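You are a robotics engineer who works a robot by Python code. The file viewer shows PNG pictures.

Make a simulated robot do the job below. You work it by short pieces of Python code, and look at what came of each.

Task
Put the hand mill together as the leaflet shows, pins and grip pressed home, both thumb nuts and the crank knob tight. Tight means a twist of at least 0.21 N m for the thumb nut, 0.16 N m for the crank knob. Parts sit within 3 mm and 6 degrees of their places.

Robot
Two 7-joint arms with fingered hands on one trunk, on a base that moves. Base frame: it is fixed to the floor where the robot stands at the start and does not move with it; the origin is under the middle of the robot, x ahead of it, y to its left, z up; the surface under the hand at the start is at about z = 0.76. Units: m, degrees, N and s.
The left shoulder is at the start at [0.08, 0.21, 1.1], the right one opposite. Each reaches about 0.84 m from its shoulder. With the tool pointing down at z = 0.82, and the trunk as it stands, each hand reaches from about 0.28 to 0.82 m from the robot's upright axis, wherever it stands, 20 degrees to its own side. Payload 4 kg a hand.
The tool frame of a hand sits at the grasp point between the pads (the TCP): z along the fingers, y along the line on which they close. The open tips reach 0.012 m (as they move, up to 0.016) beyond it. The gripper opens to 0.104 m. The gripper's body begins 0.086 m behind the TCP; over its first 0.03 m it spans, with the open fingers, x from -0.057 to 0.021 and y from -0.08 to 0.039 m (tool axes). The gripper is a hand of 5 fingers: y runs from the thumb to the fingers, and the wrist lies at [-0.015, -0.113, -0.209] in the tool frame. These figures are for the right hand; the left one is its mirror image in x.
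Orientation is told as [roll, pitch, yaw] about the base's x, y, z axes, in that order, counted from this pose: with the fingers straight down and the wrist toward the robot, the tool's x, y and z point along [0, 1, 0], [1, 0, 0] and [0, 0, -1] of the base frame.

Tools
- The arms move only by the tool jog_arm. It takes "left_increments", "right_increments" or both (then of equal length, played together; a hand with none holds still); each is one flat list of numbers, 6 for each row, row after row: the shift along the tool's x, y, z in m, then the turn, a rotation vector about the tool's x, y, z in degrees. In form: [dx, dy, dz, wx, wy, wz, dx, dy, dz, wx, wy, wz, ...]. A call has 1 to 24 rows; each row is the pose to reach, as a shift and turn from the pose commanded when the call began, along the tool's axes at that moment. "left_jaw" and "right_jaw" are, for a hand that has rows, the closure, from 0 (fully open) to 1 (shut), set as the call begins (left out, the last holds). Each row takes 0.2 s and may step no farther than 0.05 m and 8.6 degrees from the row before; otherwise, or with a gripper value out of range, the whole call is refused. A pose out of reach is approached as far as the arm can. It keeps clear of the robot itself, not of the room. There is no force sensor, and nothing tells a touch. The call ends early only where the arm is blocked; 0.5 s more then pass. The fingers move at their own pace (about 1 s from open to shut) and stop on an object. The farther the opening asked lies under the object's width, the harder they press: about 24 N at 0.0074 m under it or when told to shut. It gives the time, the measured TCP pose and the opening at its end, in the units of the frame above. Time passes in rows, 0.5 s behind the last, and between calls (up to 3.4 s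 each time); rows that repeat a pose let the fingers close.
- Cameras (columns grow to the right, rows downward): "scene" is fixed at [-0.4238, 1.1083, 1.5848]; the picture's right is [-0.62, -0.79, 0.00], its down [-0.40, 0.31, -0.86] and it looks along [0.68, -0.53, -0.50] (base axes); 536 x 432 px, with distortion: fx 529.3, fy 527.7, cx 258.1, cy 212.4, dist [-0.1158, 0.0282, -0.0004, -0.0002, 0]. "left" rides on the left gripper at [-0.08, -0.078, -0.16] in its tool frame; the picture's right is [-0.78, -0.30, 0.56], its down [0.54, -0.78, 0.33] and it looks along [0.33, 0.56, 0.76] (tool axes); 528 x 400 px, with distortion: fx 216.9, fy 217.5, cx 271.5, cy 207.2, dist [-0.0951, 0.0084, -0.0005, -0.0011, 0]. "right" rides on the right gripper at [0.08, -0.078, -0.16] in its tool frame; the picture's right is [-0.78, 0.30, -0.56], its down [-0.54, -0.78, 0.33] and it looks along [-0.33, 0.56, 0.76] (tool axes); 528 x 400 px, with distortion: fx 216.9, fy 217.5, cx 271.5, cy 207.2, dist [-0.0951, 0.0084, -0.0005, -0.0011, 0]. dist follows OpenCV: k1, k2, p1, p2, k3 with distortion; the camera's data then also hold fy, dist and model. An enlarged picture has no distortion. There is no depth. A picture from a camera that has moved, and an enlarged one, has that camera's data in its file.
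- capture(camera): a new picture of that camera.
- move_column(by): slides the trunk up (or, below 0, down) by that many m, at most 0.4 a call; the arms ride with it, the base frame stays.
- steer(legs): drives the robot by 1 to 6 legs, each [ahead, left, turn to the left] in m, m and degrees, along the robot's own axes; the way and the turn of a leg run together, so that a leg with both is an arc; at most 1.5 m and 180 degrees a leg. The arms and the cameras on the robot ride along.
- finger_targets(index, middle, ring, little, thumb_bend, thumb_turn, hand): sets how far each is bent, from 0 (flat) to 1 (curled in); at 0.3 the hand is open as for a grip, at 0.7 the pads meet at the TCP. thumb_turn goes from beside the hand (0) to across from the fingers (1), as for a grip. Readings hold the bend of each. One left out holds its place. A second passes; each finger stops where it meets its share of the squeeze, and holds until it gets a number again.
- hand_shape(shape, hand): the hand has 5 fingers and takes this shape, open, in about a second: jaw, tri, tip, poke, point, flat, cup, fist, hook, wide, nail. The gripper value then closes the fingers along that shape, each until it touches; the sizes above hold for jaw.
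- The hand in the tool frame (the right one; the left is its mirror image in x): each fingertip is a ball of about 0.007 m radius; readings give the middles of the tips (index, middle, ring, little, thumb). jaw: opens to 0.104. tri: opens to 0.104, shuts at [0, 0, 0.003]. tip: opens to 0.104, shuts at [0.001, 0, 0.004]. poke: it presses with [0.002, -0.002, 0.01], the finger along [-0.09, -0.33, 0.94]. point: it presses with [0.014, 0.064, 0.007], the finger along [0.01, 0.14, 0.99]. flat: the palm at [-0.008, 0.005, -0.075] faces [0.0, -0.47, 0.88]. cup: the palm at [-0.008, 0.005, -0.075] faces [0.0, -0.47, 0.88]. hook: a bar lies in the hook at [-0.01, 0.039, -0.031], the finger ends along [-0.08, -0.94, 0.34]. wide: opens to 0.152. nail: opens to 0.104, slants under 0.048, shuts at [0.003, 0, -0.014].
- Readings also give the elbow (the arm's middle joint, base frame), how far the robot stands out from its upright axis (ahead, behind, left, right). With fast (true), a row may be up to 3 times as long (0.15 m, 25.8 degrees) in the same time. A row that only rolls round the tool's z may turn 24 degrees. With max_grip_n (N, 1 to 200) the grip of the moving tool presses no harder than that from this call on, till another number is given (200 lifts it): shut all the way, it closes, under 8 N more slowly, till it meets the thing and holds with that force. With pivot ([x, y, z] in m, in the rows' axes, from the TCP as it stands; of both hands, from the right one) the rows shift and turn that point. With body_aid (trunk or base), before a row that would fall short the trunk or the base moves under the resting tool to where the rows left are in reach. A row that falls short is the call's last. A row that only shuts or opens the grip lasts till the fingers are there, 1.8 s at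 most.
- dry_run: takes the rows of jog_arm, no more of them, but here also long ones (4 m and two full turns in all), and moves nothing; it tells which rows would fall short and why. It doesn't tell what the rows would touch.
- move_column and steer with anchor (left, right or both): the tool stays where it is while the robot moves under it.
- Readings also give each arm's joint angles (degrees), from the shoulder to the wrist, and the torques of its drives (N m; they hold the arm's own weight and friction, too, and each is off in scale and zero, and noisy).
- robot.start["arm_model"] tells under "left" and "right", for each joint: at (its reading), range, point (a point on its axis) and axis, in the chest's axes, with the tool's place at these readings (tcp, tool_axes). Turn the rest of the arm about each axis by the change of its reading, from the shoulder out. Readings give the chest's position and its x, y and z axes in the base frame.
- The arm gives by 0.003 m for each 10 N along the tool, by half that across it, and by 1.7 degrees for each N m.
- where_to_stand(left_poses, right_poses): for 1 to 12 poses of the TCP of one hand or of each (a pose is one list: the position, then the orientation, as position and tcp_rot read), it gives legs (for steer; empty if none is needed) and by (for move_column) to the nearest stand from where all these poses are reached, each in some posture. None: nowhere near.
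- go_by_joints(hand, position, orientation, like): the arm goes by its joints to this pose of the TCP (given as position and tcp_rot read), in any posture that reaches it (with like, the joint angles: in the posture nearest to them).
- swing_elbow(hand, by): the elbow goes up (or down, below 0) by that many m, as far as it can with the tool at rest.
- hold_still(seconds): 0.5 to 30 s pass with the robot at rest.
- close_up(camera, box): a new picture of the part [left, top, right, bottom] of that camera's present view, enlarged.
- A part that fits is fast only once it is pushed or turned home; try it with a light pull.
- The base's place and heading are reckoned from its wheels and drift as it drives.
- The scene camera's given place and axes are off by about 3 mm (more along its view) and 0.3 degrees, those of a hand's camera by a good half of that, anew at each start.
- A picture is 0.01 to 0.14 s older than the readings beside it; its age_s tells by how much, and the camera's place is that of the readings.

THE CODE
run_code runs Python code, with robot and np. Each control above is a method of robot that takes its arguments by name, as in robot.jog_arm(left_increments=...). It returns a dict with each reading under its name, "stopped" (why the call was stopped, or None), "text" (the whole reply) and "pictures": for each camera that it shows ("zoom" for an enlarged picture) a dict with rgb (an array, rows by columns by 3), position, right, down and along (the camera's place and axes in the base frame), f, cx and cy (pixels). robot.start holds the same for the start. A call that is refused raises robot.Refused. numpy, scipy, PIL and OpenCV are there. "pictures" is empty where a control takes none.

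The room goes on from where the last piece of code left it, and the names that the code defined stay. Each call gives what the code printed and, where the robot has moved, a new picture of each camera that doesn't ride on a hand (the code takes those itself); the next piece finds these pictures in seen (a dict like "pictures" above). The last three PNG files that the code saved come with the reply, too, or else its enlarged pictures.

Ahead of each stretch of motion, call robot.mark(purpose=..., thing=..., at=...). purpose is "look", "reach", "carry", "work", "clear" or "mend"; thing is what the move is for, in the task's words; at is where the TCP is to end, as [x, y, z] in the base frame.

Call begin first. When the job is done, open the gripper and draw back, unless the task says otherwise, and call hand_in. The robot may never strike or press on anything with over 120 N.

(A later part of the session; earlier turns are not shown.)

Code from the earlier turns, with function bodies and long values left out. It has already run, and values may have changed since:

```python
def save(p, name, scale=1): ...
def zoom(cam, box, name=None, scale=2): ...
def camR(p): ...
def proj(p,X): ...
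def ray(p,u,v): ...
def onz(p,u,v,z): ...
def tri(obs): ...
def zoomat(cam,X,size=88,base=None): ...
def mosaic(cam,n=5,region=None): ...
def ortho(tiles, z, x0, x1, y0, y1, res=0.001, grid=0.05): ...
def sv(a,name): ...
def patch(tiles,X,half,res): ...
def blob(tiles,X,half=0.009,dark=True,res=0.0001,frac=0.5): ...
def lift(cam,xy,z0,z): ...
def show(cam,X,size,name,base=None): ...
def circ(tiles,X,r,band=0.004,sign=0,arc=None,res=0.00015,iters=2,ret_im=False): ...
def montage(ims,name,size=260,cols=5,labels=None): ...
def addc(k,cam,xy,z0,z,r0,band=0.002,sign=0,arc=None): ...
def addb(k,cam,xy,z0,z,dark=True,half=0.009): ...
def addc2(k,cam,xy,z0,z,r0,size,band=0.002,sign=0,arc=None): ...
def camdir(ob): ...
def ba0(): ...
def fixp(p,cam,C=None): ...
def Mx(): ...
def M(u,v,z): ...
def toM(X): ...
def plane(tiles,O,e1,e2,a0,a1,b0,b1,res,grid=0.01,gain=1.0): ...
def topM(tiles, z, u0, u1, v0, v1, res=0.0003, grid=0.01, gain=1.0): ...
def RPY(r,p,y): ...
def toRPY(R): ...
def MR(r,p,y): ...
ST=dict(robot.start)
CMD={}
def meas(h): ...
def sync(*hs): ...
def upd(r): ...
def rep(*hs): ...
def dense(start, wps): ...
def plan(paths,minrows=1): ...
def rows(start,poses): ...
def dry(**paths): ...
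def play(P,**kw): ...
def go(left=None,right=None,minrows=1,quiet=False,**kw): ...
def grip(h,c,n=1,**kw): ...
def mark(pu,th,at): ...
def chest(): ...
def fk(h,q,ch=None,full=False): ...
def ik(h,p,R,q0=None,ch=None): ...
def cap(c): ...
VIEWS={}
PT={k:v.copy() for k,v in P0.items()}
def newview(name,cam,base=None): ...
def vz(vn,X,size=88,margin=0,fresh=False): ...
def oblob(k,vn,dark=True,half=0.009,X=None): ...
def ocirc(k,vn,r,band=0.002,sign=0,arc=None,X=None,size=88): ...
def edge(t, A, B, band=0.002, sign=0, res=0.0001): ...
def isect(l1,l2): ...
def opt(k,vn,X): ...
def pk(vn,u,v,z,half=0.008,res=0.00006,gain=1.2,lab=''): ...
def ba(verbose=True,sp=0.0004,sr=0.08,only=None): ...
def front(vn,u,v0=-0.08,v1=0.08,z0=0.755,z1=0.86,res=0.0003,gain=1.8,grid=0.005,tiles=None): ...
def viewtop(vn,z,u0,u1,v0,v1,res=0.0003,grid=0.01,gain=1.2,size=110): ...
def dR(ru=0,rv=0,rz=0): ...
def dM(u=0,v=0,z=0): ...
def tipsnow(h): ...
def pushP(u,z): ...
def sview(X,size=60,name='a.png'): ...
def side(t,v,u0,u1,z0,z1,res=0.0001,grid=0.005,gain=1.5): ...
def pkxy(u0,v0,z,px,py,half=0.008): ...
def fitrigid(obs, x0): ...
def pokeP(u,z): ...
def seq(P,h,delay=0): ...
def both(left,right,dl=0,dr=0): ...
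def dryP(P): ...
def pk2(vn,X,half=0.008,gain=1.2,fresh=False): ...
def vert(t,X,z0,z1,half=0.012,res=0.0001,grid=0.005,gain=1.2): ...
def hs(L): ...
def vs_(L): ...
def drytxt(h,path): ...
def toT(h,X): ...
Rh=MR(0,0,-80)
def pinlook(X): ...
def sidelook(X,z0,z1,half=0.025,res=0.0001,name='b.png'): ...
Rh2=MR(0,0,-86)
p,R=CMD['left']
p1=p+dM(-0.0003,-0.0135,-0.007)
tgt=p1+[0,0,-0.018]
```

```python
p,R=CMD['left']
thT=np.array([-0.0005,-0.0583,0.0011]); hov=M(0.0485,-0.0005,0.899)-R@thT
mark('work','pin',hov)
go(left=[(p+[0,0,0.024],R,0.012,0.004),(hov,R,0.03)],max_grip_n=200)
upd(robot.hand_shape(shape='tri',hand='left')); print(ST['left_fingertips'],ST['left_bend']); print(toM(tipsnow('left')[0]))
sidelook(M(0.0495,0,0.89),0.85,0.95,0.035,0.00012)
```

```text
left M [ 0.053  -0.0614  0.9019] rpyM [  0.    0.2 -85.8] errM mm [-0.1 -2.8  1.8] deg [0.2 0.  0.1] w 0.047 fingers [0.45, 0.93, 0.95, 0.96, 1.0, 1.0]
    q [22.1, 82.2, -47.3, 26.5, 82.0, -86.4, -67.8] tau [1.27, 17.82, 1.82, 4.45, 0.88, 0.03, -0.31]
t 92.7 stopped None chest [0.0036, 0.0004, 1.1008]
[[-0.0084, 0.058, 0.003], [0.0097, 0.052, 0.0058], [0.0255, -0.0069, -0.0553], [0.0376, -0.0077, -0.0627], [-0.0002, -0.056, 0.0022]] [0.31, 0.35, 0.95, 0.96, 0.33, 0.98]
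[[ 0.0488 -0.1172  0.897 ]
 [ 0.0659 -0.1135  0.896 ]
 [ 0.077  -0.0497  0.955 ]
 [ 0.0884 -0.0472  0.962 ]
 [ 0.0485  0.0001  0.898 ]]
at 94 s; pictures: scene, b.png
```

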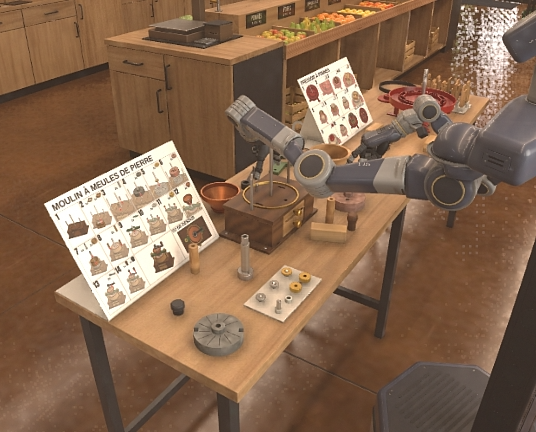

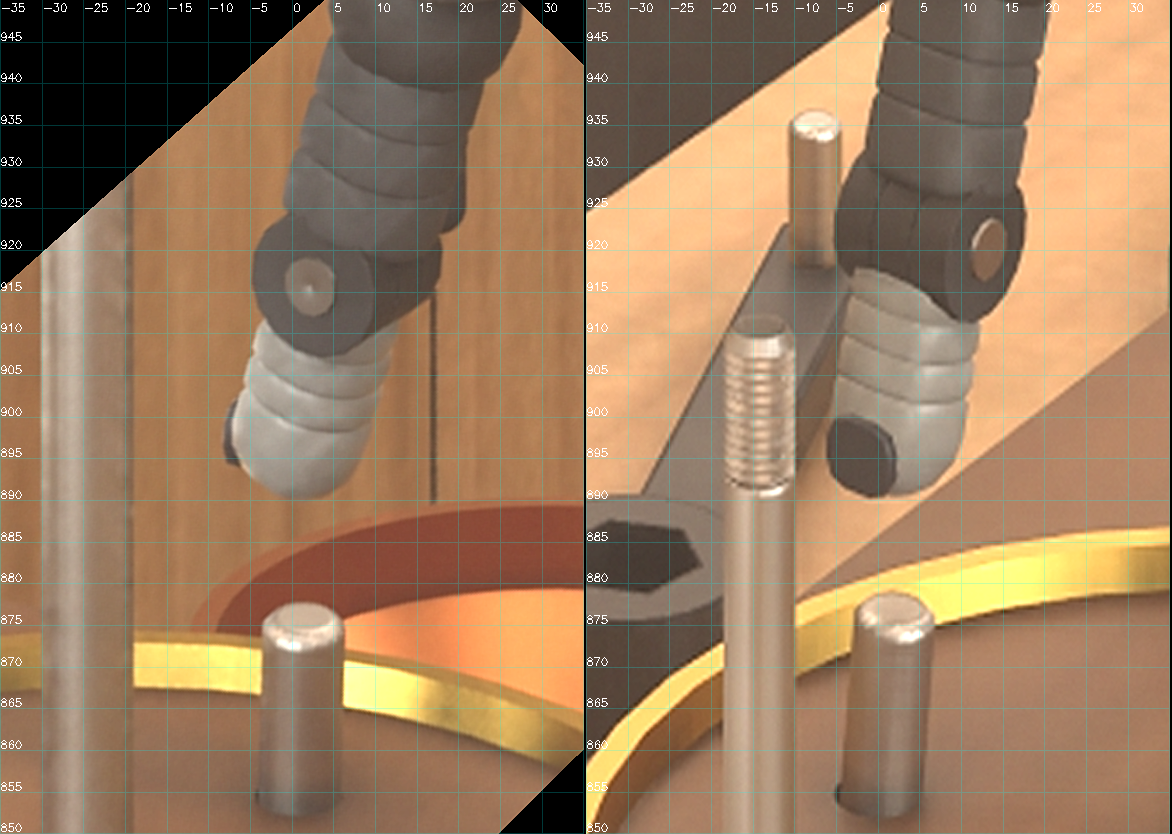

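```python
p,R=CMD['left']; p1=p+dM(0.0010,0.0075,-0.009)
mark('work','pin',p1+[0,0,-0.02])
go(left=[(p1,R,0.005)],left_jaw=0.2,minrows=3); T=toM(tipsnow('left')[0]); print(T[4])
p,R=CMD['left']; e=np.array([0.0490,-0.0008,0])-T[4]; e[2]=0; print(e)
tgt=p+dM(*e)+dM(0.0008,0.0008,(0.8765+0.0075)-T[4][2]-0.016)
go(left=[(p+dM(*e)+[0,0,-0.002],R,0.004,0.0005),(tgt,R,0.004)]); print(ST['left_fingertips'][4],ST['left_bend'])
sidelook(M(0.0495,0,0.88),0.85,0.92)
```

```text
left M [ 0.0536 -0.0527  0.8923] rpyM [  0.    0.1 -86. ] errM mm [-0.5 -1.6  1.2] deg [0.1 0.  0. ] w 0.0843 tri [0.38, 0.38, 0.95, 0.96, 0.38, 0.98]
    q [22.9, 81.1, -47.1, 26.7, 81.7, -86.1, -68.9] tau [1.38, 17.24, 1.73, 4.74, 0.87, -0.11, -0.21]
t 94.8 stopped None chest [0.0037, 0.0004, 1.1008]
[ 0.0494 -0.0002  0.888 ]
[-0.0004 -0.0006  0.    ]
left M [ 0.0532 -0.0516  0.8821] rpyM [  0.5   1.4 -85.8] errM mm [-1.2 -0.7 11. ] deg [ 1.4 -0.4  0.1] w 0.084 tri [0.38, 0.38, 0.95, 0.96, 0.38, 0.99]
    q [22.1, 80.7, -47.5, 25.3, 80.7, -85.1, -69.9] tau [1.59, 7.74, -1.5, 0.02, -0.46, -0.16, -0.48]
t 96.3 stopped None chest [-0.0003, -0.0019, 1.0999]
[0.001, -0.0524, 0.0018] [0.38, 0.38, 0.95, 0.96, 0.38, 0.99]
at 96 s; pictures: scene, b.png
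```

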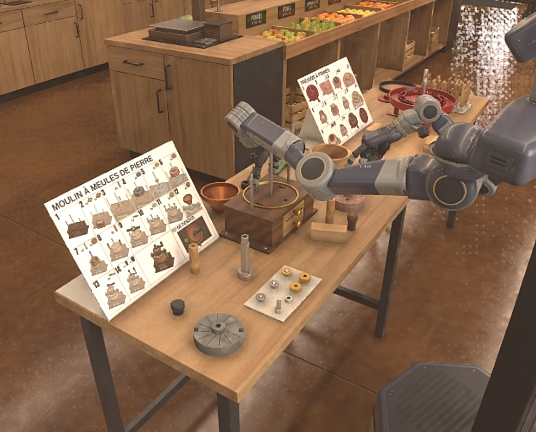

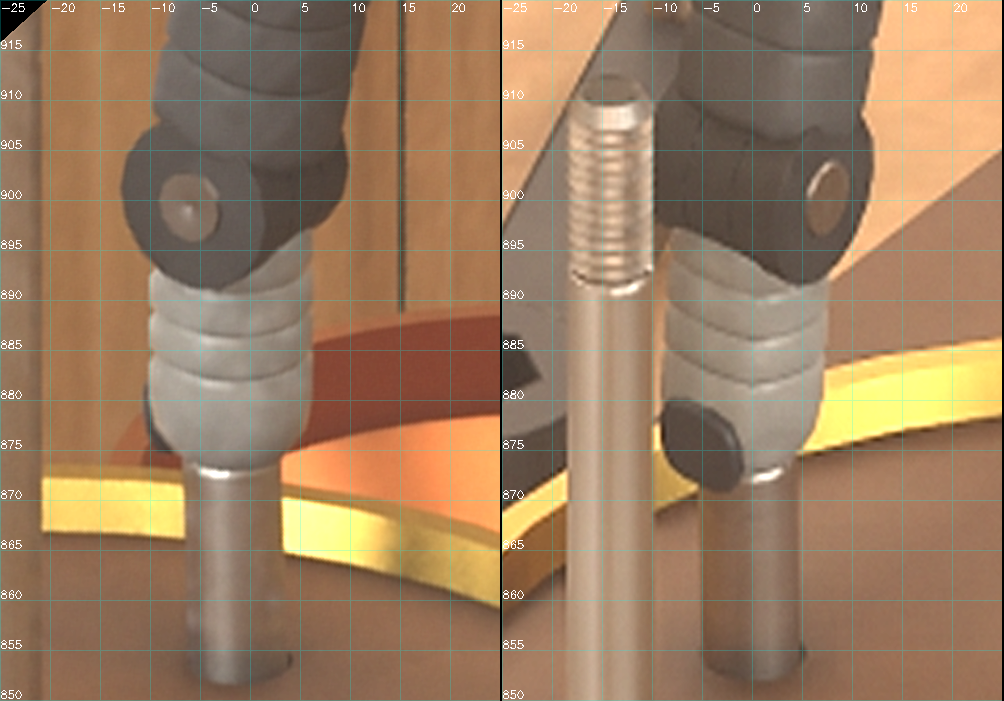

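```python
p,R=CMD['left']; tgt=p+[0,0,-0.006]
mark('work','pin',tgt)
go(left=[(tgt,R,0.003)]); print(ST['left_fingertips'][4],ST['left_bend'])
sidelook(M(0.0495,0,0.88),0.85,0.92)
```

```text
left M [ 0.0527 -0.054   0.8804] rpyM [  0.7   1.9 -86. ] errM mm [-1.7 -3.1 15.3] deg [ 1.9 -0.6  0. ] w 0.0849 tri [0.38, 0.38, 0.95, 0.96, 0.37, 0.99]
    q [21.6, 80.9, -47.8, 25.0, 80.2, -84.9, -69.8] tau [0.8, 3.45, -2.66, -1.34, -0.61, -0.27, -0.45]
t 97.2 stopped None chest [-0.0001, -0.0006, 1.1012]
[0.001, -0.0524, 0.0018] [0.38, 0.38, 0.95, 0.96, 0.37, 0.99]
at 97 s; pictures: scene, b.png
```

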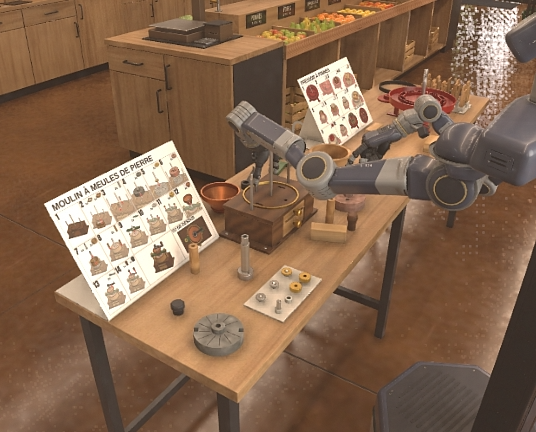

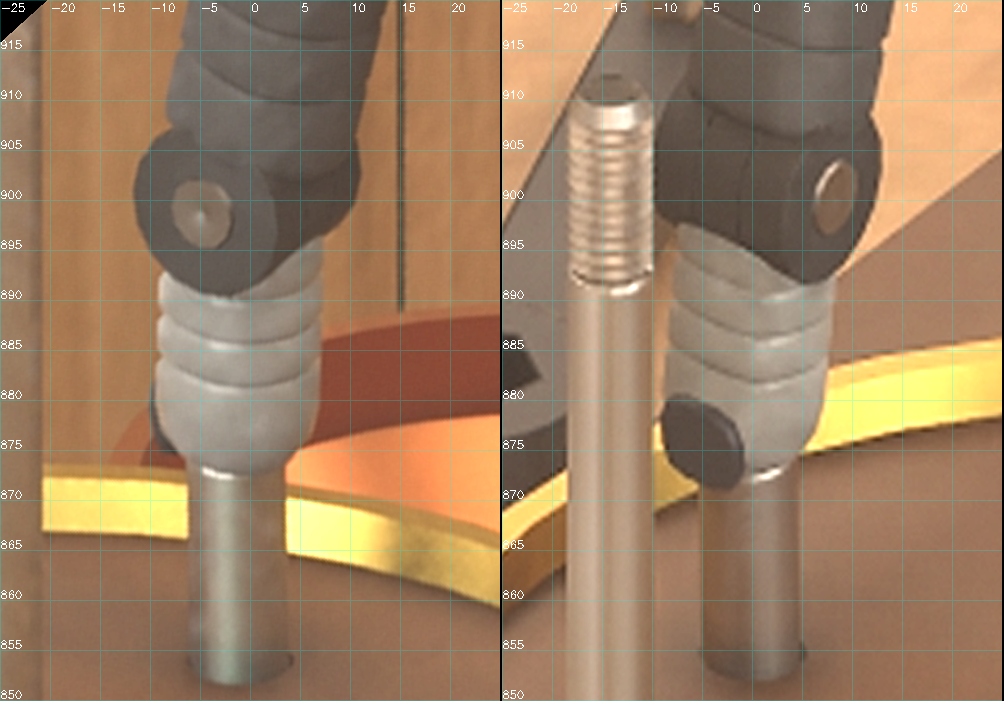

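```python
p,R=CMD['left']; Rk=MR(0,0,-5)
tgt=PT['pin2'].copy(); tgt[2]=0.7912; tgt=tgt-Rk[:,1]*0.0015
path=[(p+[0,0,0.022],R,0.012,0.003),(M(0.058,-0.04,0.95),R,0.04,0.03),(M(0.058,0.10,1.005),Rh,0.045,0.04),(M(-0.08,0.21,1.0),MR(0,0,-45),0.045,0.06),(tgt+[0,0,0.08],Rk,0.045,0.04),(tgt,Rk,0.015)]
print(drytxt('left',path))
P=plan({'left':path}); 
mark('clear','pin',M(0.058,-0.04,0.95)); play({'left':P['left'][:4]}) if False else None
mark('reach','second pin',tgt)
# keep the thumb's bend until it is off the pin
k=next(i for i,(q,_) in enumerate(P['left']) if q[2]>0.90)
play({'left':P['left'][:k+1]}); play({'left':P['left'][k+1:]},left_jaw=0.72); rep('left'); print(ST['left_fingertips'])
newview('l12','left'); t=vz('l12',PT['pin2'],88,fresh=True); save(t,'a.png',2)
sidelook(M(0.0495,0,0.87),0.85,0.89)
```

```text
every row is in reach
left M [-0.2299  0.3269  0.7919] rpyM [-0.1  0.1 -5. ] errM mm [-0.7  1.3  0.7] deg [-0.1  0.1 -0. ] w 0.0298 tri [0.59, 0.59, 0.95, 0.96, 0.58, 1.0]
    q [92.5, 16.7, -23.2, 111.3, 36.9, -100.0, -39.9] tau [1.1, 7.79, -0.18, 4.92, 0.61, 0.35, -0.22]
t 102.9 stopped None chest [0.0017, 0.0011, 1.1014]
[[-0.0079, 0.0218, 0.0045], [0.0095, 0.0206, 0.0042], [0.0255, -0.0069, -0.0553], [0.0357, -0.0076, -0.0623], [0.0002, -0.0236, 0.0027]]
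at 103 s; pictures: scene, a.png, b.png
```

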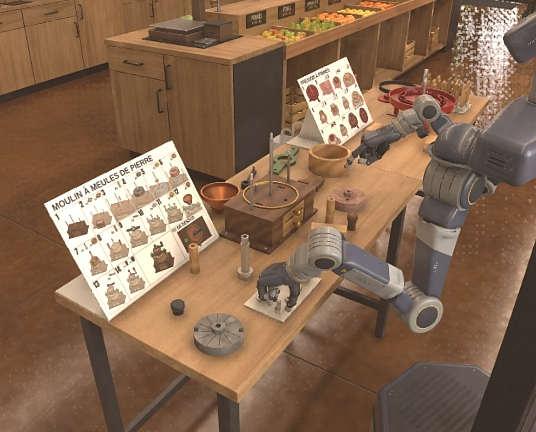

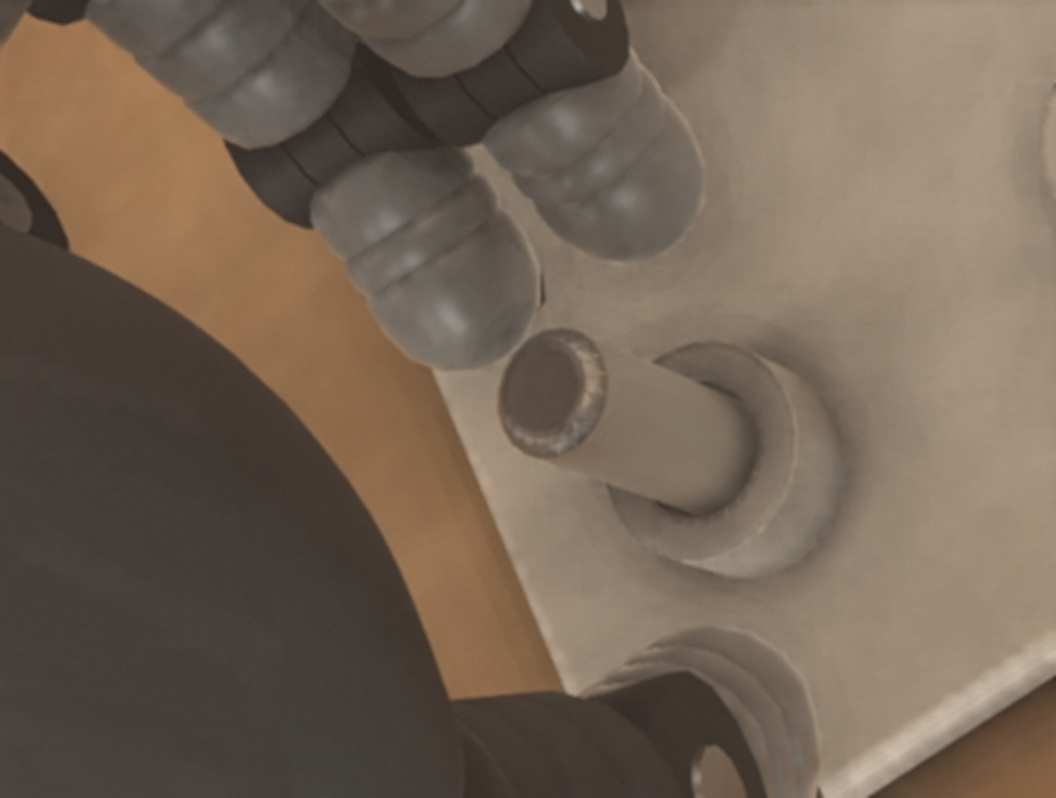

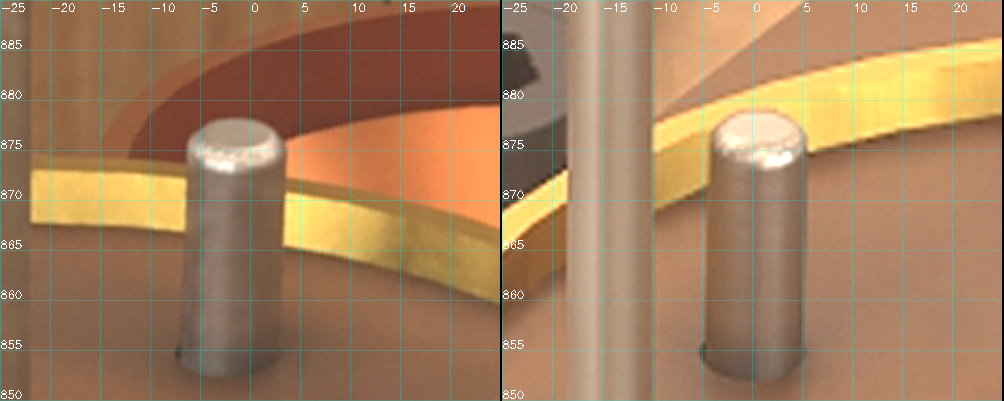

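```python
X=onz(t,543/2-.25,388/2-.25,0.7972); print(toM(X),toT('left',X))
e=toT('left',X)-np.array([0,0.0017,0]); e[2]=0
p,R=CMD['left']
mark('reach','second pin',p+R@e)
if np.linalg.norm(e)>0.0012: go(left=[(p+R@e,R,0.005)])
grip('left',1.0,max_grip_n=6)
p,R=CMD['left']; tgt=p+[0,0,0.03]
mark('carry','second pin',tgt)
go(left=[(p+[0,0,0.012],R,0.006,0.002),(tgt,R,0.012)]); print(ST['left_fingertips'])
newview('l12','left'); t=vz('l12',PT['pin2']+[0,0,0.02],88,fresh=True); save(t,'a.png',2)
```

```text
[-0.2281  0.324   0.7972] [-0.0027  0.0021 -0.0053]
left M [-0.2305  0.3233  0.7923] rpyM [-0.1  0.1 -5. ] errM mm [-1.4  0.5  1.1] deg [-0.1  0.1 -0. ] w 0.0298 tri [0.59, 0.59, 0.95, 0.96, 0.58, 1.0]
    q [92.5, 16.4, -23.3, 111.6, 36.7, -99.9, -39.8] tau [0.28, 7.63, -0.14, 5.51, 0.67, 0.29, -0.26]
t 103.6 stopped None chest [0.0017, 0.0011, 1.1014]
left M [-0.2295  0.3247  0.7923] rpyM [ 0.  0. -5.] errM mm [-0.4  1.9  1.1] deg [ 0. -0. -0.] w 0.0007 tri [0.69, 0.69, 0.98, 0.99, 0.67, 1.0]
    q [92.5, 16.4, -23.3, 111.5, 36.7, -99.8, -39.8] tau [1.11, 6.66, 0.15, 4.81, 0.6, -0.42, -0.27]
t 105.5 stopped None chest [0.002, 0.0014, 1.1014]
    tips [[-0.0088, 0.0052, 0.0045], [0.0076, 0.0071, 0.005], [0.0239, -0.006, -0.0608], [0.0358, -0.0082, -0.0658], [-0.0006, -0.0106, 0.0028]]
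left M [-0.2306  0.3234  0.8211] rpyM [-0.1  0.1 -5. ] errM mm [-1.4  0.6 -0.1] deg [-0.1  0.1 -0. ] w 0.0001 tri [0.69, 0.7, 1.0, 1.0, 0.68, 1.0]
    q [91.1, 21.0, -22.3, 113.4, 38.8, -104.4, -35.2] tau [0.69, 8.32, 0.42, 4.81, 0.55, 0.48, -0.29]
t 107.4 stopped None chest [0.0017, 0.0012, 1.1014]
[[-0.0088, 0.0052, 0.0045], [0.0088, 0.0068, 0.0037], [0.025, -0.0053, -0.0626], [0.0371, -0.0065, -0.0691], [-0.0006, -0.0106, 0.0028]]
at 107 s; pictures: scene, a.png
```

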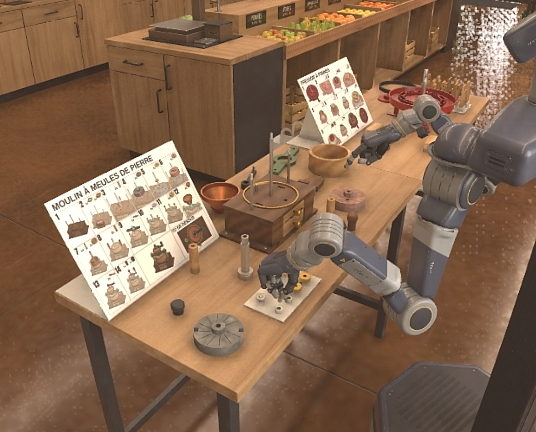

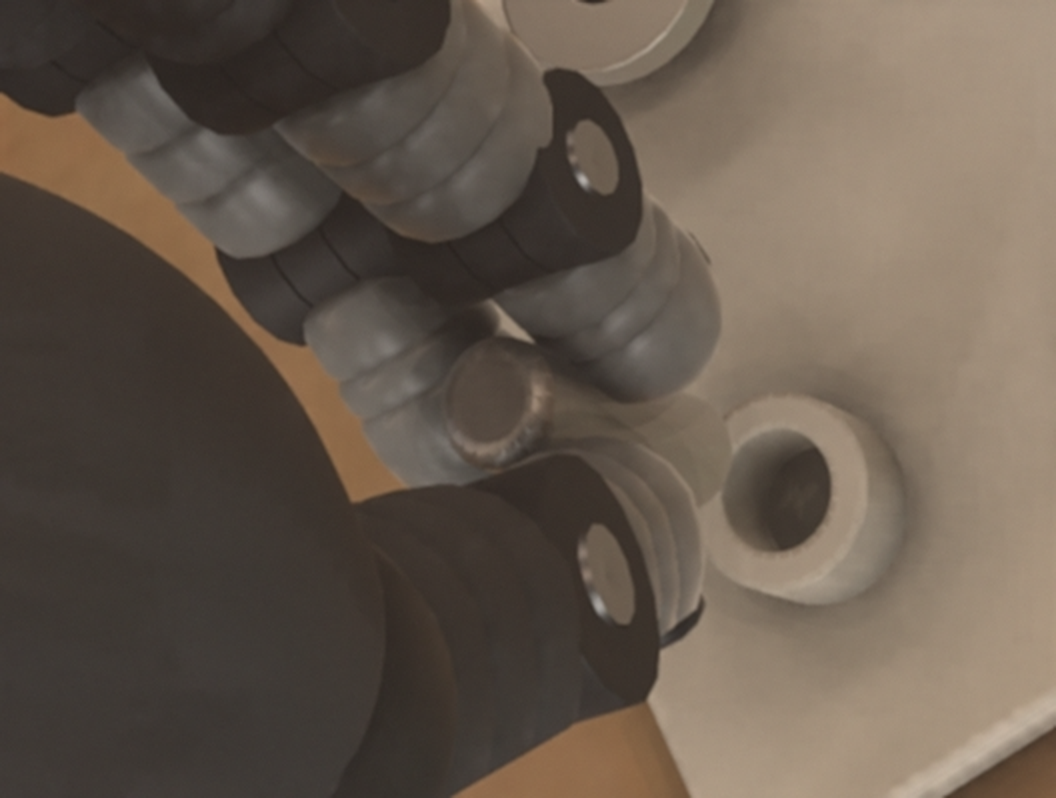

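```python
p,R=CMD['left']; Rn=MR(0,0,68); tgt=M(-0.0495,0.0,0.8855)-Rn[:,1]*0.0005
path=[(p+[0,0,0.08],R,0.04,0.05),(M(-0.13,0.02,0.93),MR(0,0,60),0.045,0.05),(M(-0.052,0.0,0.915),Rn,0.03,0.012),(tgt,Rn,0.015)]
print(drytxt('left',path))
mark('carry','second pin',tgt)
go(left=path); print(ST['left_fingertips'])
tl,tr,ts=pinlook(M(-0.0495,0,0.865))
```

```text
every row is in reach
left M [-0.0493 -0.001   0.8857] rpyM [ 0.1  0.1 67.8] errM mm [ 0.4 -0.6  0.2] deg [-0.1  0.1 -0.2] w 0.0001 tri [0.7, 0.7, 1.0, 1.0, 0.68, 1.0]
    q [25.5, 100.3, -104.7, 72.4, 76.6, -103.8, 130.1] tau [1.34, 14.67, 3.27, -0.54, -0.5, -0.88, -0.19]
t 111.1 stopped None chest [0.0021, 0.0003, 1.0984]
[[-0.0089, 0.0033, 0.004], [0.0087, 0.0056, 0.0038], [0.0253, -0.0051, -0.0639], [0.0371, -0.0065, -0.0691], [-0.0011, -0.0101, 0.0033]]
right axis (u,v) [ 0.5658 -0.8245] slope 0.5336781092597355
right axis (u,v) [-0.8657 -0.5006] slope 0.5501480639070626
at 111 s; pictures: scene, a.png, b.png
```

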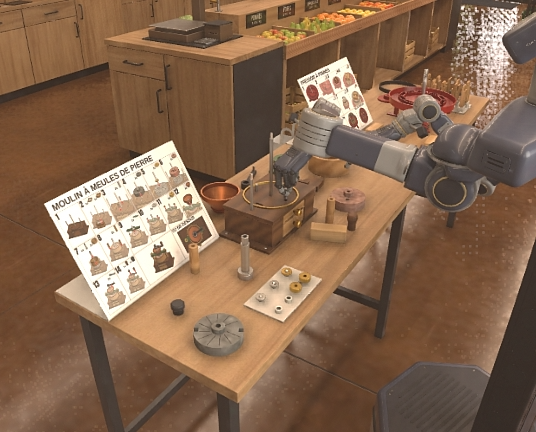

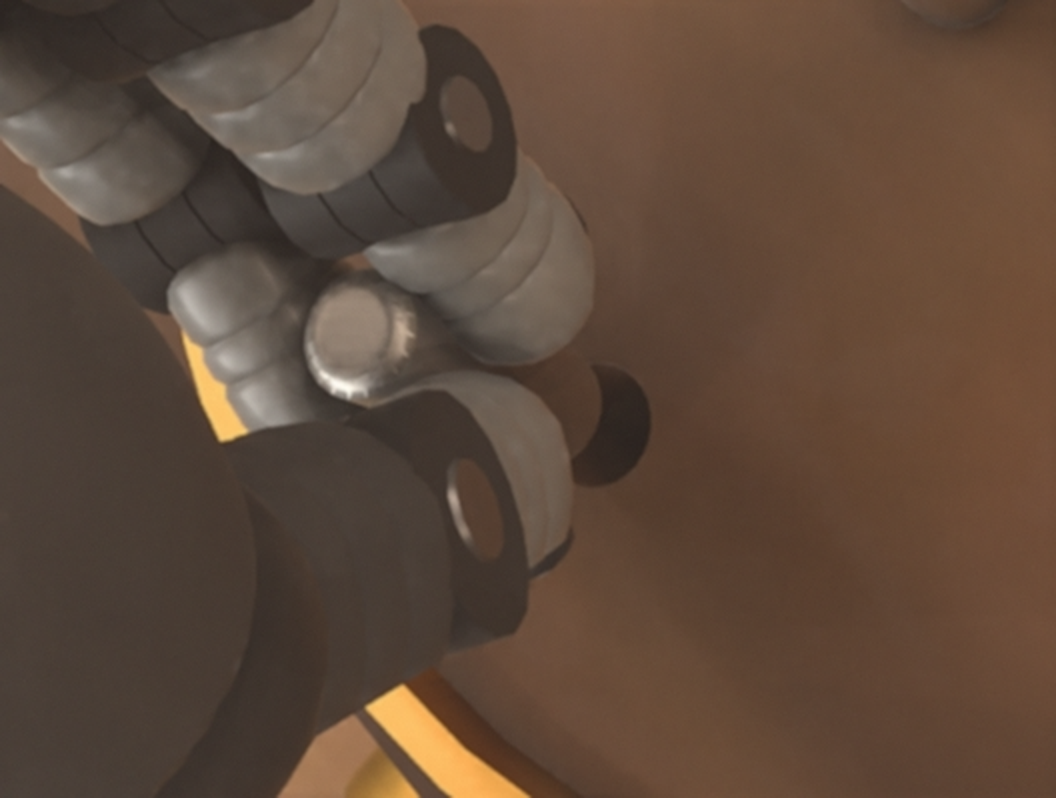

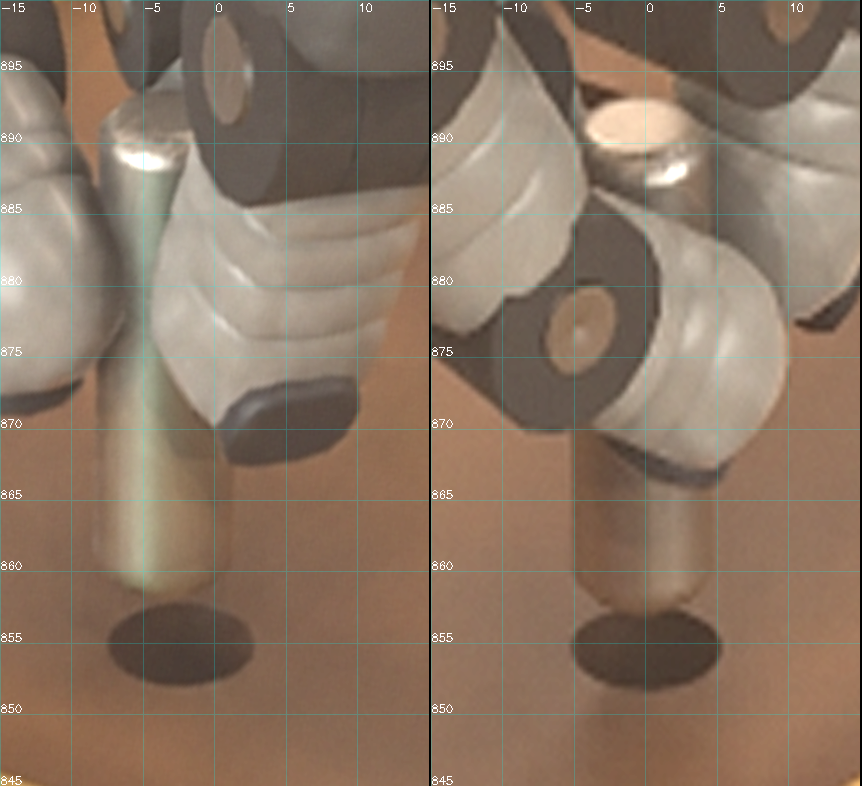

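```python
p,R=CMD['left']; tgt=p+dM(0.0004,-0.0013,-0.0035)
mark('carry','second pin',tgt)
go(left=[(tgt,R,0.004)])
tl,tr,ts=pinlook(M(-0.0495,0,0.865))
import os; os.remove('a.png')
```

```text
left M [-0.05   -0.0022  0.884 ] rpyM [ 0.1  0.  67.8] errM mm [-0.7 -0.5  2. ] deg [ 0.   0.1 -0.1] w 0.0001 tri [0.7, 0.7, 1.0, 1.0, 0.68, 1.0]
    q [24.9, 100.7, -105.9, 72.1, 77.4, -103.0, 130.4] tau [1.31, 14.47, 3.25, -0.79, -0.49, -0.7, -0.37]
t 111.6 stopped None chest [0.0021, 0.0001, 1.098]
right axis (u,v) [ 0.5663 -0.8242] slope 0.5332398616767282
right axis (u,v) [-0.8657 -0.5006] slope 0.5501480639070626
at 112 s; pictures: scene, b.png
```

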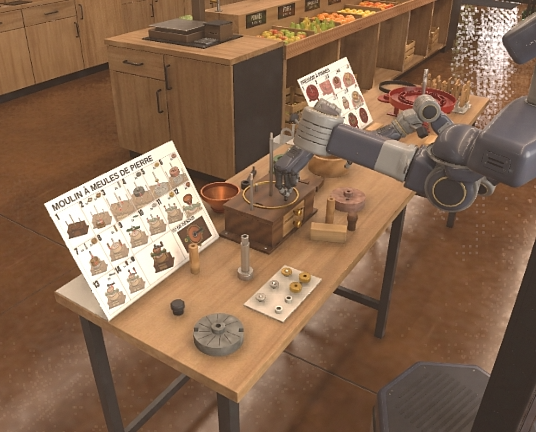

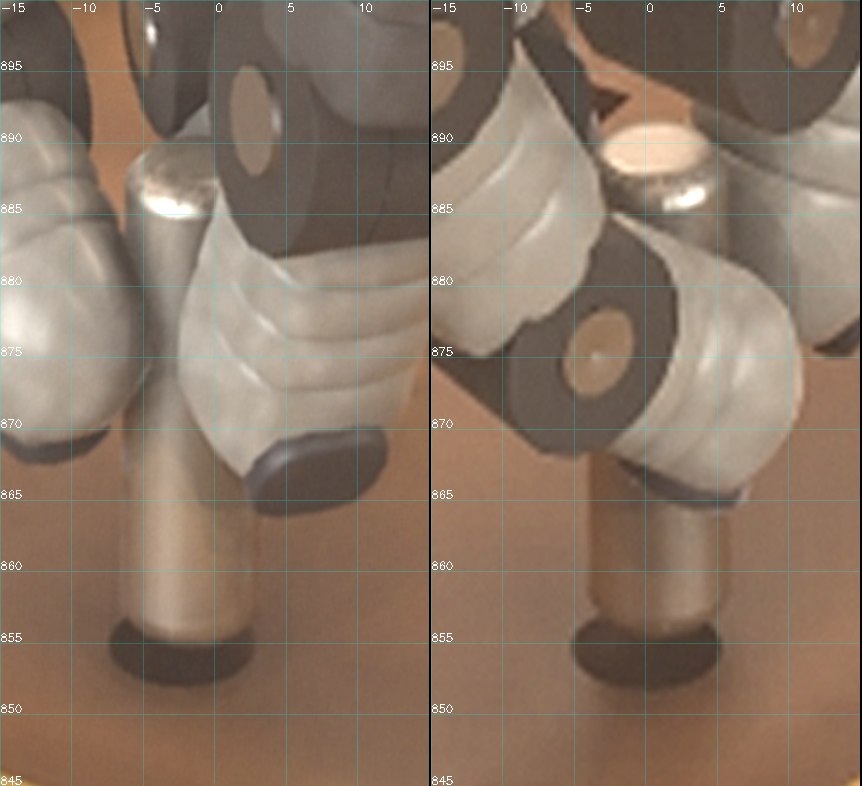

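```python
p,R=CMD['left']; tgt=p+dM(0.0004,0.0007,-0.0095)
mark('work','second pin',tgt)
go(left=[(p+dM(0.0004,0.0007,-0.0012),R,0.002,0.0003),(tgt,R,0.003)]); print(ST['left_fingertips'])
sidelook(M(-0.0495,0,0.87),0.845,0.90,0.02,0.00008)
```

```text
left M [-0.0486 -0.001   0.8755] rpyM [ 0.   0.  67.8] errM mm [0.3 0.  3. ] deg [ 0.   0.  -0.1] w 0.0001 tri [0.7, 0.71, 1.0, 1.0, 0.68, 1.0]
    q [25.0, 99.8, -106.2, 72.0, 76.7, -102.4, 130.7] tau [1.04, 12.48, 2.45, -0.32, 0.05, -0.57, -0.3]
t 112.9 stopped None chest [0.0028, 0.0001, 1.0978]
[[-0.0089, 0.0033, 0.004], [0.0095, 0.0041, 0.0034], [0.0253, -0.0051, -0.0639], [0.0371, -0.0065, -0.0691], [-0.0012, -0.0091, 0.0028]]
at 113 s; pictures: scene, b.png
```

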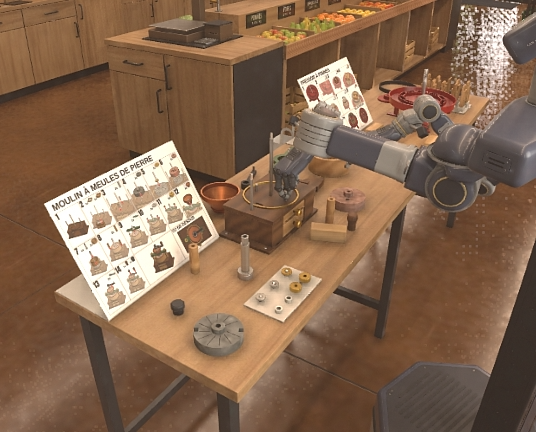

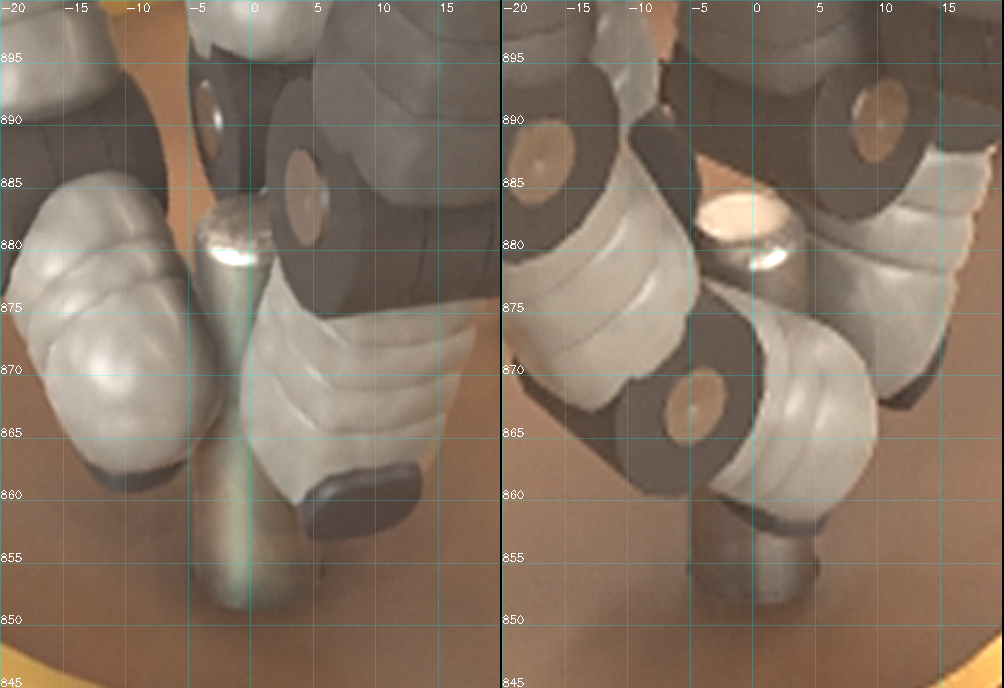

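```python
p,R=CMD['left']; Rn2=MR(0,0,86); thT=np.array([0,-0.0505,0.002])
hov=M(-0.0495,0,0.8945)-Rn2@thT
mark('work','second pin',hov)
grip('left',0.2,max_grip_n=200)
go(left=[(p+[0,0,0.025],R,0.015,0.005),(hov+[0,0,0.002],Rn2,0.025,0.002),(hov,Rn2,0.01)]); T=toM(tipsnow('left')[0]); print(T)
sidelook(M(-0.0495,0,0.89),0.85,0.93,0.025,0.00012)
```

```text
left M [-0.0509 -0.0009  0.8741] rpyM [ 0.1  0.1 67.8] errM mm [-2.   0.2  1.6] deg [-0.1  0.1 -0.2] w 0.0822 tri [0.38, 0.38, 0.95, 0.98, 0.39, 0.98]
    q [25.1, 99.5, -106.3, 72.2, 76.6, -102.3, 130.8] tau [0.61, 14.6, 3.22, -1.15, -0.45, -0.83, -0.3]
t 113.9 stopped None chest [0.0033, 0.0003, 1.0977]
    tips [[-0.0092, 0.0488, 0.0047], [0.0078, 0.0489, 0.0047], [0.025, -0.0069, -0.0559], [0.0371, -0.0072, -0.0641], [-0.0003, -0.0501, 0.0025]]
left M [-0.047   0.0501  0.8973] rpyM [-0.1 -0.1 86.3] errM mm [-1.  -0.3  0.8] deg [ 0.1 -0.1  0.2] w 0.0823 tri [0.38, 0.38, 0.95, 0.96, 0.39, 0.98]
    q [28.6, 102.3, -107.3, 67.2, 84.1, -107.6, 138.4] tau [0.9, 15.41, 2.92, -1.22, -0.39, -0.91, -0.29]
t 115.7 stopped None chest [0.0035, 0.0003, 1.0988]
[[-0.0341  0.0989  0.893 ]
 [-0.0528  0.1     0.893 ]
 [-0.0724  0.0454  0.953 ]
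 [-0.0834  0.0439  0.959 ]
 [-0.0505  0.001   0.894 ]]
at 116 s; pictures: scene, b.png
```

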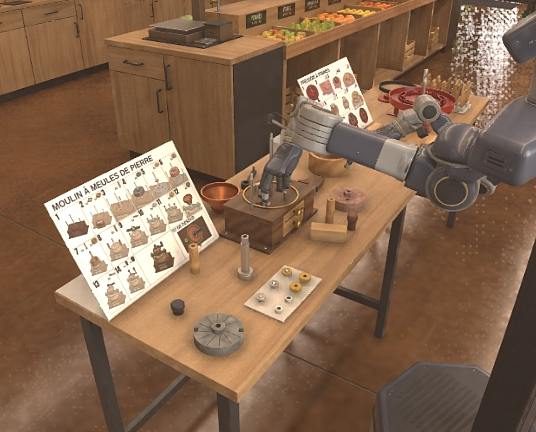

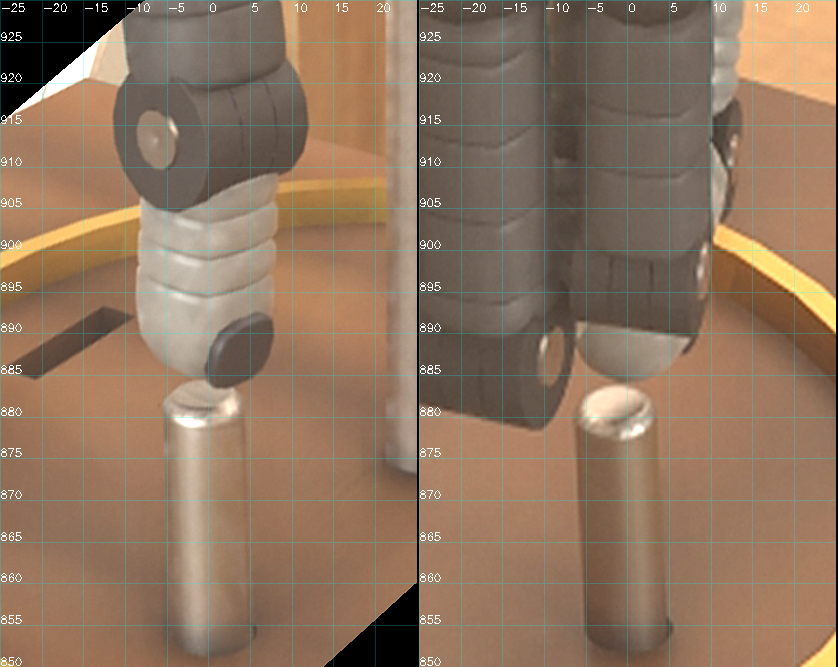

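```python
p,R=CMD['left']; p1=p+dM(0.001,0.0003,-0.003); tgt=p+dM(0.001,-0.0008,-0.0285)
mark('work','second pin',tgt)
go(left=[(p1,R,0.004,0.0005),(tgt,R,0.004)]); print(ST['left_fingertips'][4],ST['left_bend'])
sidelook(M(-0.0495,0,0.88),0.85,0.92,0.025,0.00012)
```

```text
left M [-0.045   0.0485  0.882 ] rpyM [-0.8  2.  86.3] errM mm [-0.  -1.1 14. ] deg [-2.  -0.7  0.3] w 0.0839 tri [0.38, 0.38, 0.95, 0.96, 0.37, 0.99]
    q [29.2, 100.5, -107.7, 66.8, 83.6, -104.6, 139.0] tau [0.67, 3.38, -1.82, 1.58, 1.23, 0.3, -0.63]
t 117.8 stopped None chest [0.0006, -0.0002, 1.0997]
[0.0009, -0.0516, 0.0022] [0.38, 0.38, 0.95, 0.96, 0.37, 0.99]
at 118 s; pictures: scene, b.png
```

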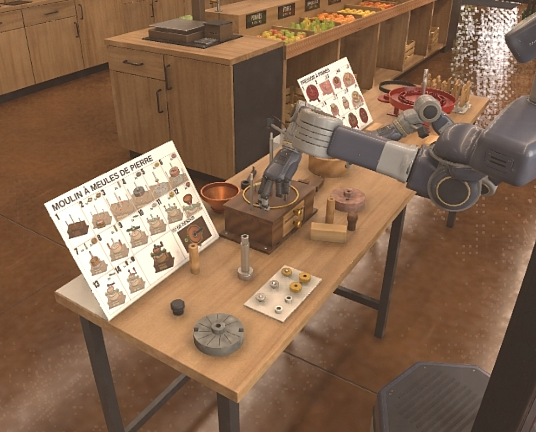

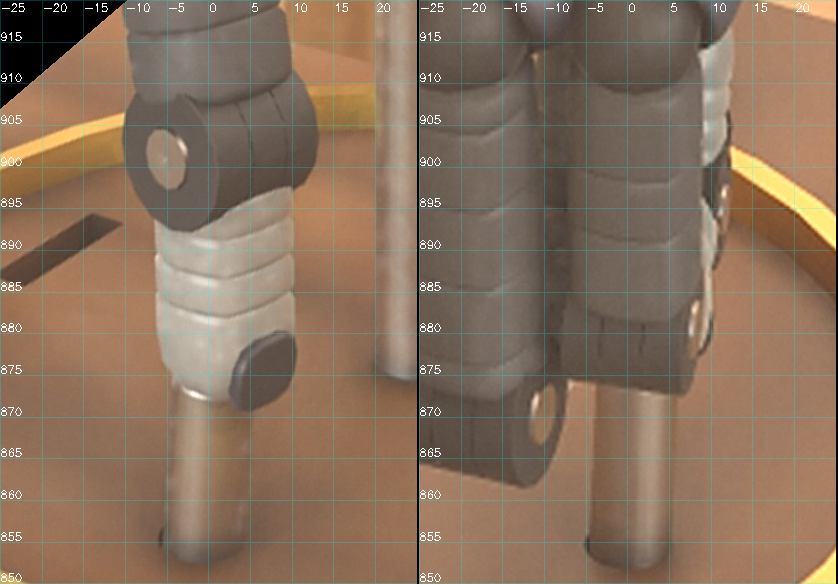

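```python
tb=sview(PT['bed']-[0,0,0.012],70,None)
m=toM(PT['bed']); print(m)
sv(hs([topM(t,0.7845,m[0]-0.065,m[0]+0.065,m[1]-0.065,m[1]+0.065,0.00025,0.01) for t in (VIEWS['l0']['tiles'],tb)]),'a.png')
sv(vert(tb,PT['bed'],0.70,0.85,0.065,0.00015,0.005),'b.png')
d=m-toM(tb['position']); print('slope',-d[2]/np.hypot(*d[:2]))
for z in (0.782,0.785):
    for t in (VIEWS['l0']['tiles'],tb):
        c,dd,ob,q=circ(t,M(m[0],m[1],z),0.055,0.003,res=0.0002); print(z,toM(c),dd,q)
```

```text
[-0.1624  0.4679  0.7967]
slope 0.9189212795346711
0.782 [-0.1623  0.4696  0.782 ] 0.11038465387249054 0.7666666666666667
0.782 [-0.1608  0.4659  0.782 ] 0.11018921340316022 0.9666666666666667
0.785 [-0.1624  0.4676  0.785 ] 0.10960777869275456 0.725
0.785 [-0.1629  0.4684  0.785 ] 0.10978849731805362 0.9666666666666667
at 118 s; pictures: a.png, b.png
```

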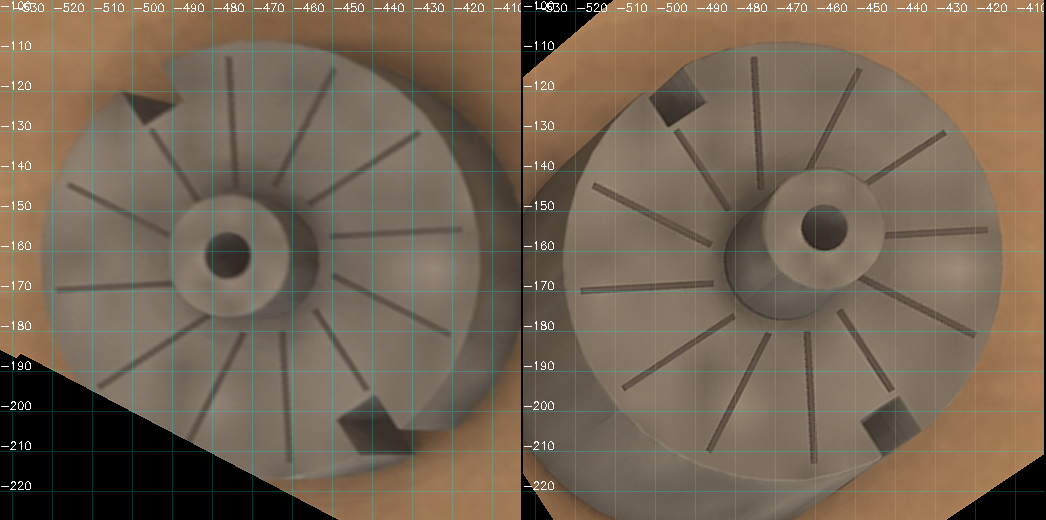

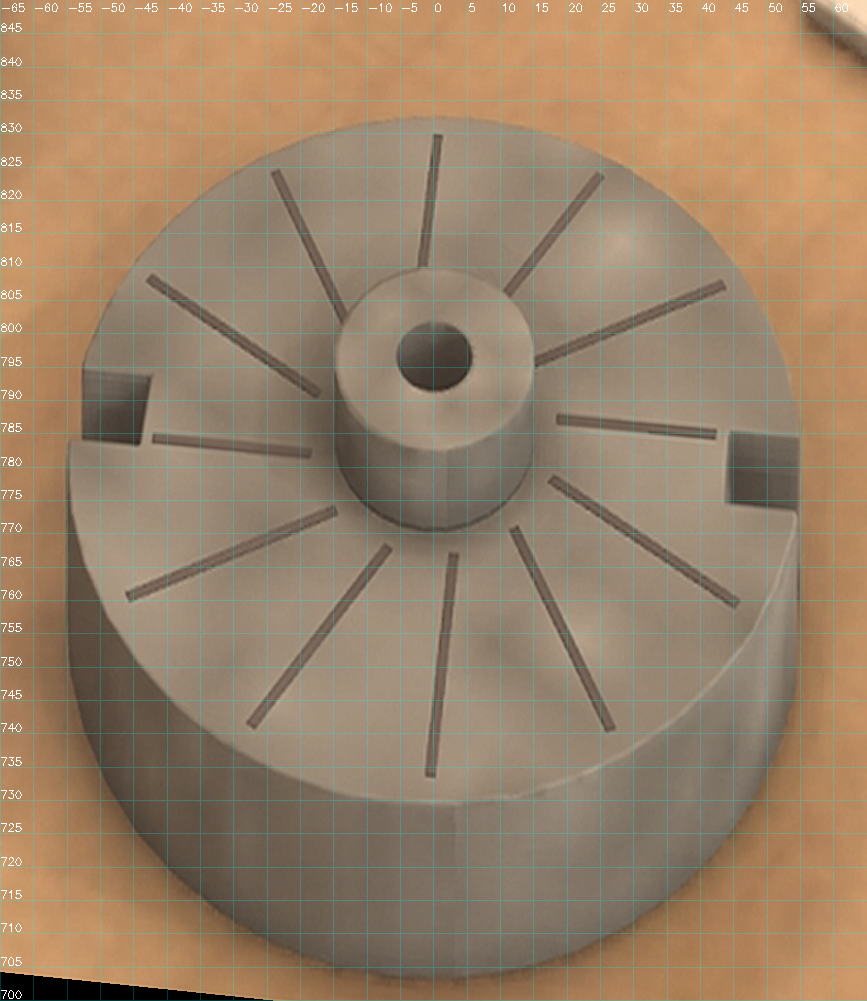

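```python
bedC=M(-0.1625,0.4680,0.7845); bedYaw=33.35
def leanpose(C,z,yaw,roll,dl):
    R=MR(roll,0,yaw); l=R[:,0].copy(); l[2]=0; l/=np.linalg.norm(l); l*=(1 if roll<0 else -1)
    p=np.array(C,float)+l*dl; p[2]=z; return p,R
gB=leanpose(bedC,0.778,bedYaw+30,-24,0.004)
topB=leanpose(M(0,0,0),1.075,30,-24,0.004); botB=leanpose(M(0,0,0),0.8733,30,-24,0.004)
p,R=CMD['left']
path1=[(p+[0,0,0.035],R,0.015,0.005),(p+dM(-0.07,0.02,0.075),R,0.04,0.04),(gB[0]+dM(-0.01,-0.10,0.17),MR(-15,0,70),0.045,0.08),(gB[0]+[0,0,0.06],gB[1])]
print(drytxt('left',path1+[gB]))
print(drytxt('left',path1[2:]+[gB,(gB[0]+[0,0,0.15],gB[1]),(topB[0]+dM(-0.03,0.12,0),topB[1]),topB,botB]))
q=ST['left_joint angles']
for P_ in (gB,topB,botB): q,e=ik('left',*P_,q); print(q,e)
```

```text
left hand would fall short: row 5, 6, 7, 8, 9, 10, 11, 12, 13, 14, 15, 16, 17, 18 (row 5: the arm would meet the robot's body; short by 0.008 m and 0.0 degrees; another posture of the arm reaches the last pose; with body_aid the robot looks for a place from wh
every row is in reach
[ 107.  100. -133.   92.   35.  -21.  125.] 0.0
[ 48.  98. -65.  86.  60. -91.  90.] 0.0
[ 52.  68. -78.  94.  32. -79.  94.] 0.0
at 118 s; pictures: scene
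```

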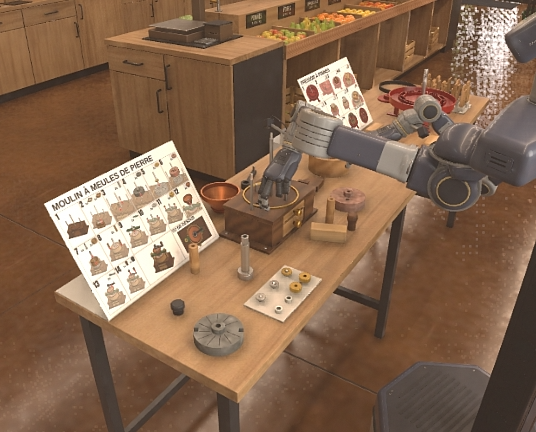

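```python
path1=[(p+[0,0,0.035],R,0.015,0.005),(p+dM(-0.015,0.02,0.10),MR(0,0,80),0.04,0.04),(gB[0]+dM(0.02,-0.12,0.19),MR(-15,0,66),0.045,0.08),(gB[0]+[0,0,0.06],gB[1])]
s=drytxt('left',path1+[gB]); print(s)
if s.startswith('every'):
    mark('reach','bed stone',gB[0]+[0,0,0.06])
    go(left=path1)
    upd(robot.hand_shape(shape='wide',hand='left')); print(ST['left_fingertips'],ST['left_bend'],toM(ST['left_elbow']))
    newview('l14','left'); save(VIEWS['l14']['base'],'l.png',2)
    sidelook(M(-0.0495,0,0.87),0.85,0.89)
```

```text
left hand would fall short: row 5, 6, 7, 8, 9, 10, 11, 12, 13, 14, 15, 16, 17, 18 (row 5: the arm would meet the robot's body; short by 0.006 m and 1.0 degrees; another posture of the arm reaches the last pose; with body_aid the robot looks for a place from wh
at 118 s; pictures: scene
```

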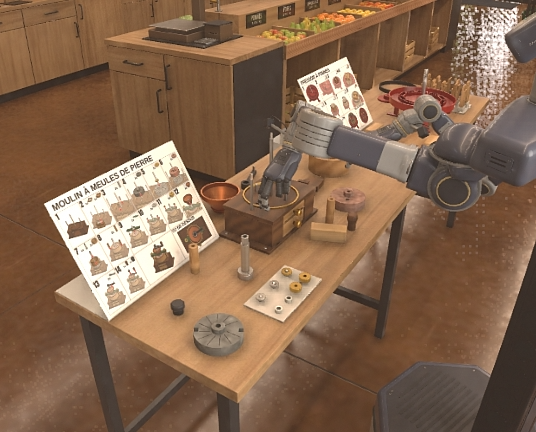

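```python
cands={}
cands['a']=[(p+[0,0,0.033],R,0.015,0.005),(p+dM(-0.05,0.02,0.045),MR(0,0,70),0.04,0.03),(gB[0]+dM(0.0,-0.14,0.14),MR(-15,0,55),0.045,0.08),(gB[0]+[0,0,0.06],gB[1])]
cands['b']=[(p+[0,0,0.033],R,0.015,0.005),(p+dM(-0.06,0.0,0.045),MR(-8,0,55),0.04,0.03),(gB[0]+dM(0.0,-0.14,0.14),MR(-20,0,45),0.045,0.08),(gB[0]+[0,0,0.06],gB[1])]
cands['c']=[(p+[0,0,0.033],R,0.015,0.005),(p+dM(-0.06,0.03,0.045),MR(-20,0,70),0.04,0.03),(gB[0]+dM(0.0,-0.14,0.14),MR(-24,0,62),0.045,0.08),(gB[0]+[0,0,0.06],gB[1])]
for k,c in cands.items(): print(k,drytxt('left',c+[gB]))
```

```text
a every row is in reach
b every row is in reach
c left hand would fall short: row 12, 13, 14, 15, 16, 17, 18 (row 12: the arm would meet the robot's body; short by 0.038 m and 1.0 degrees; another posture of the arm reaches the last pose; with body_aid the robot looks for a place from which the rows are in re
at 118 s; pictures: scene
```

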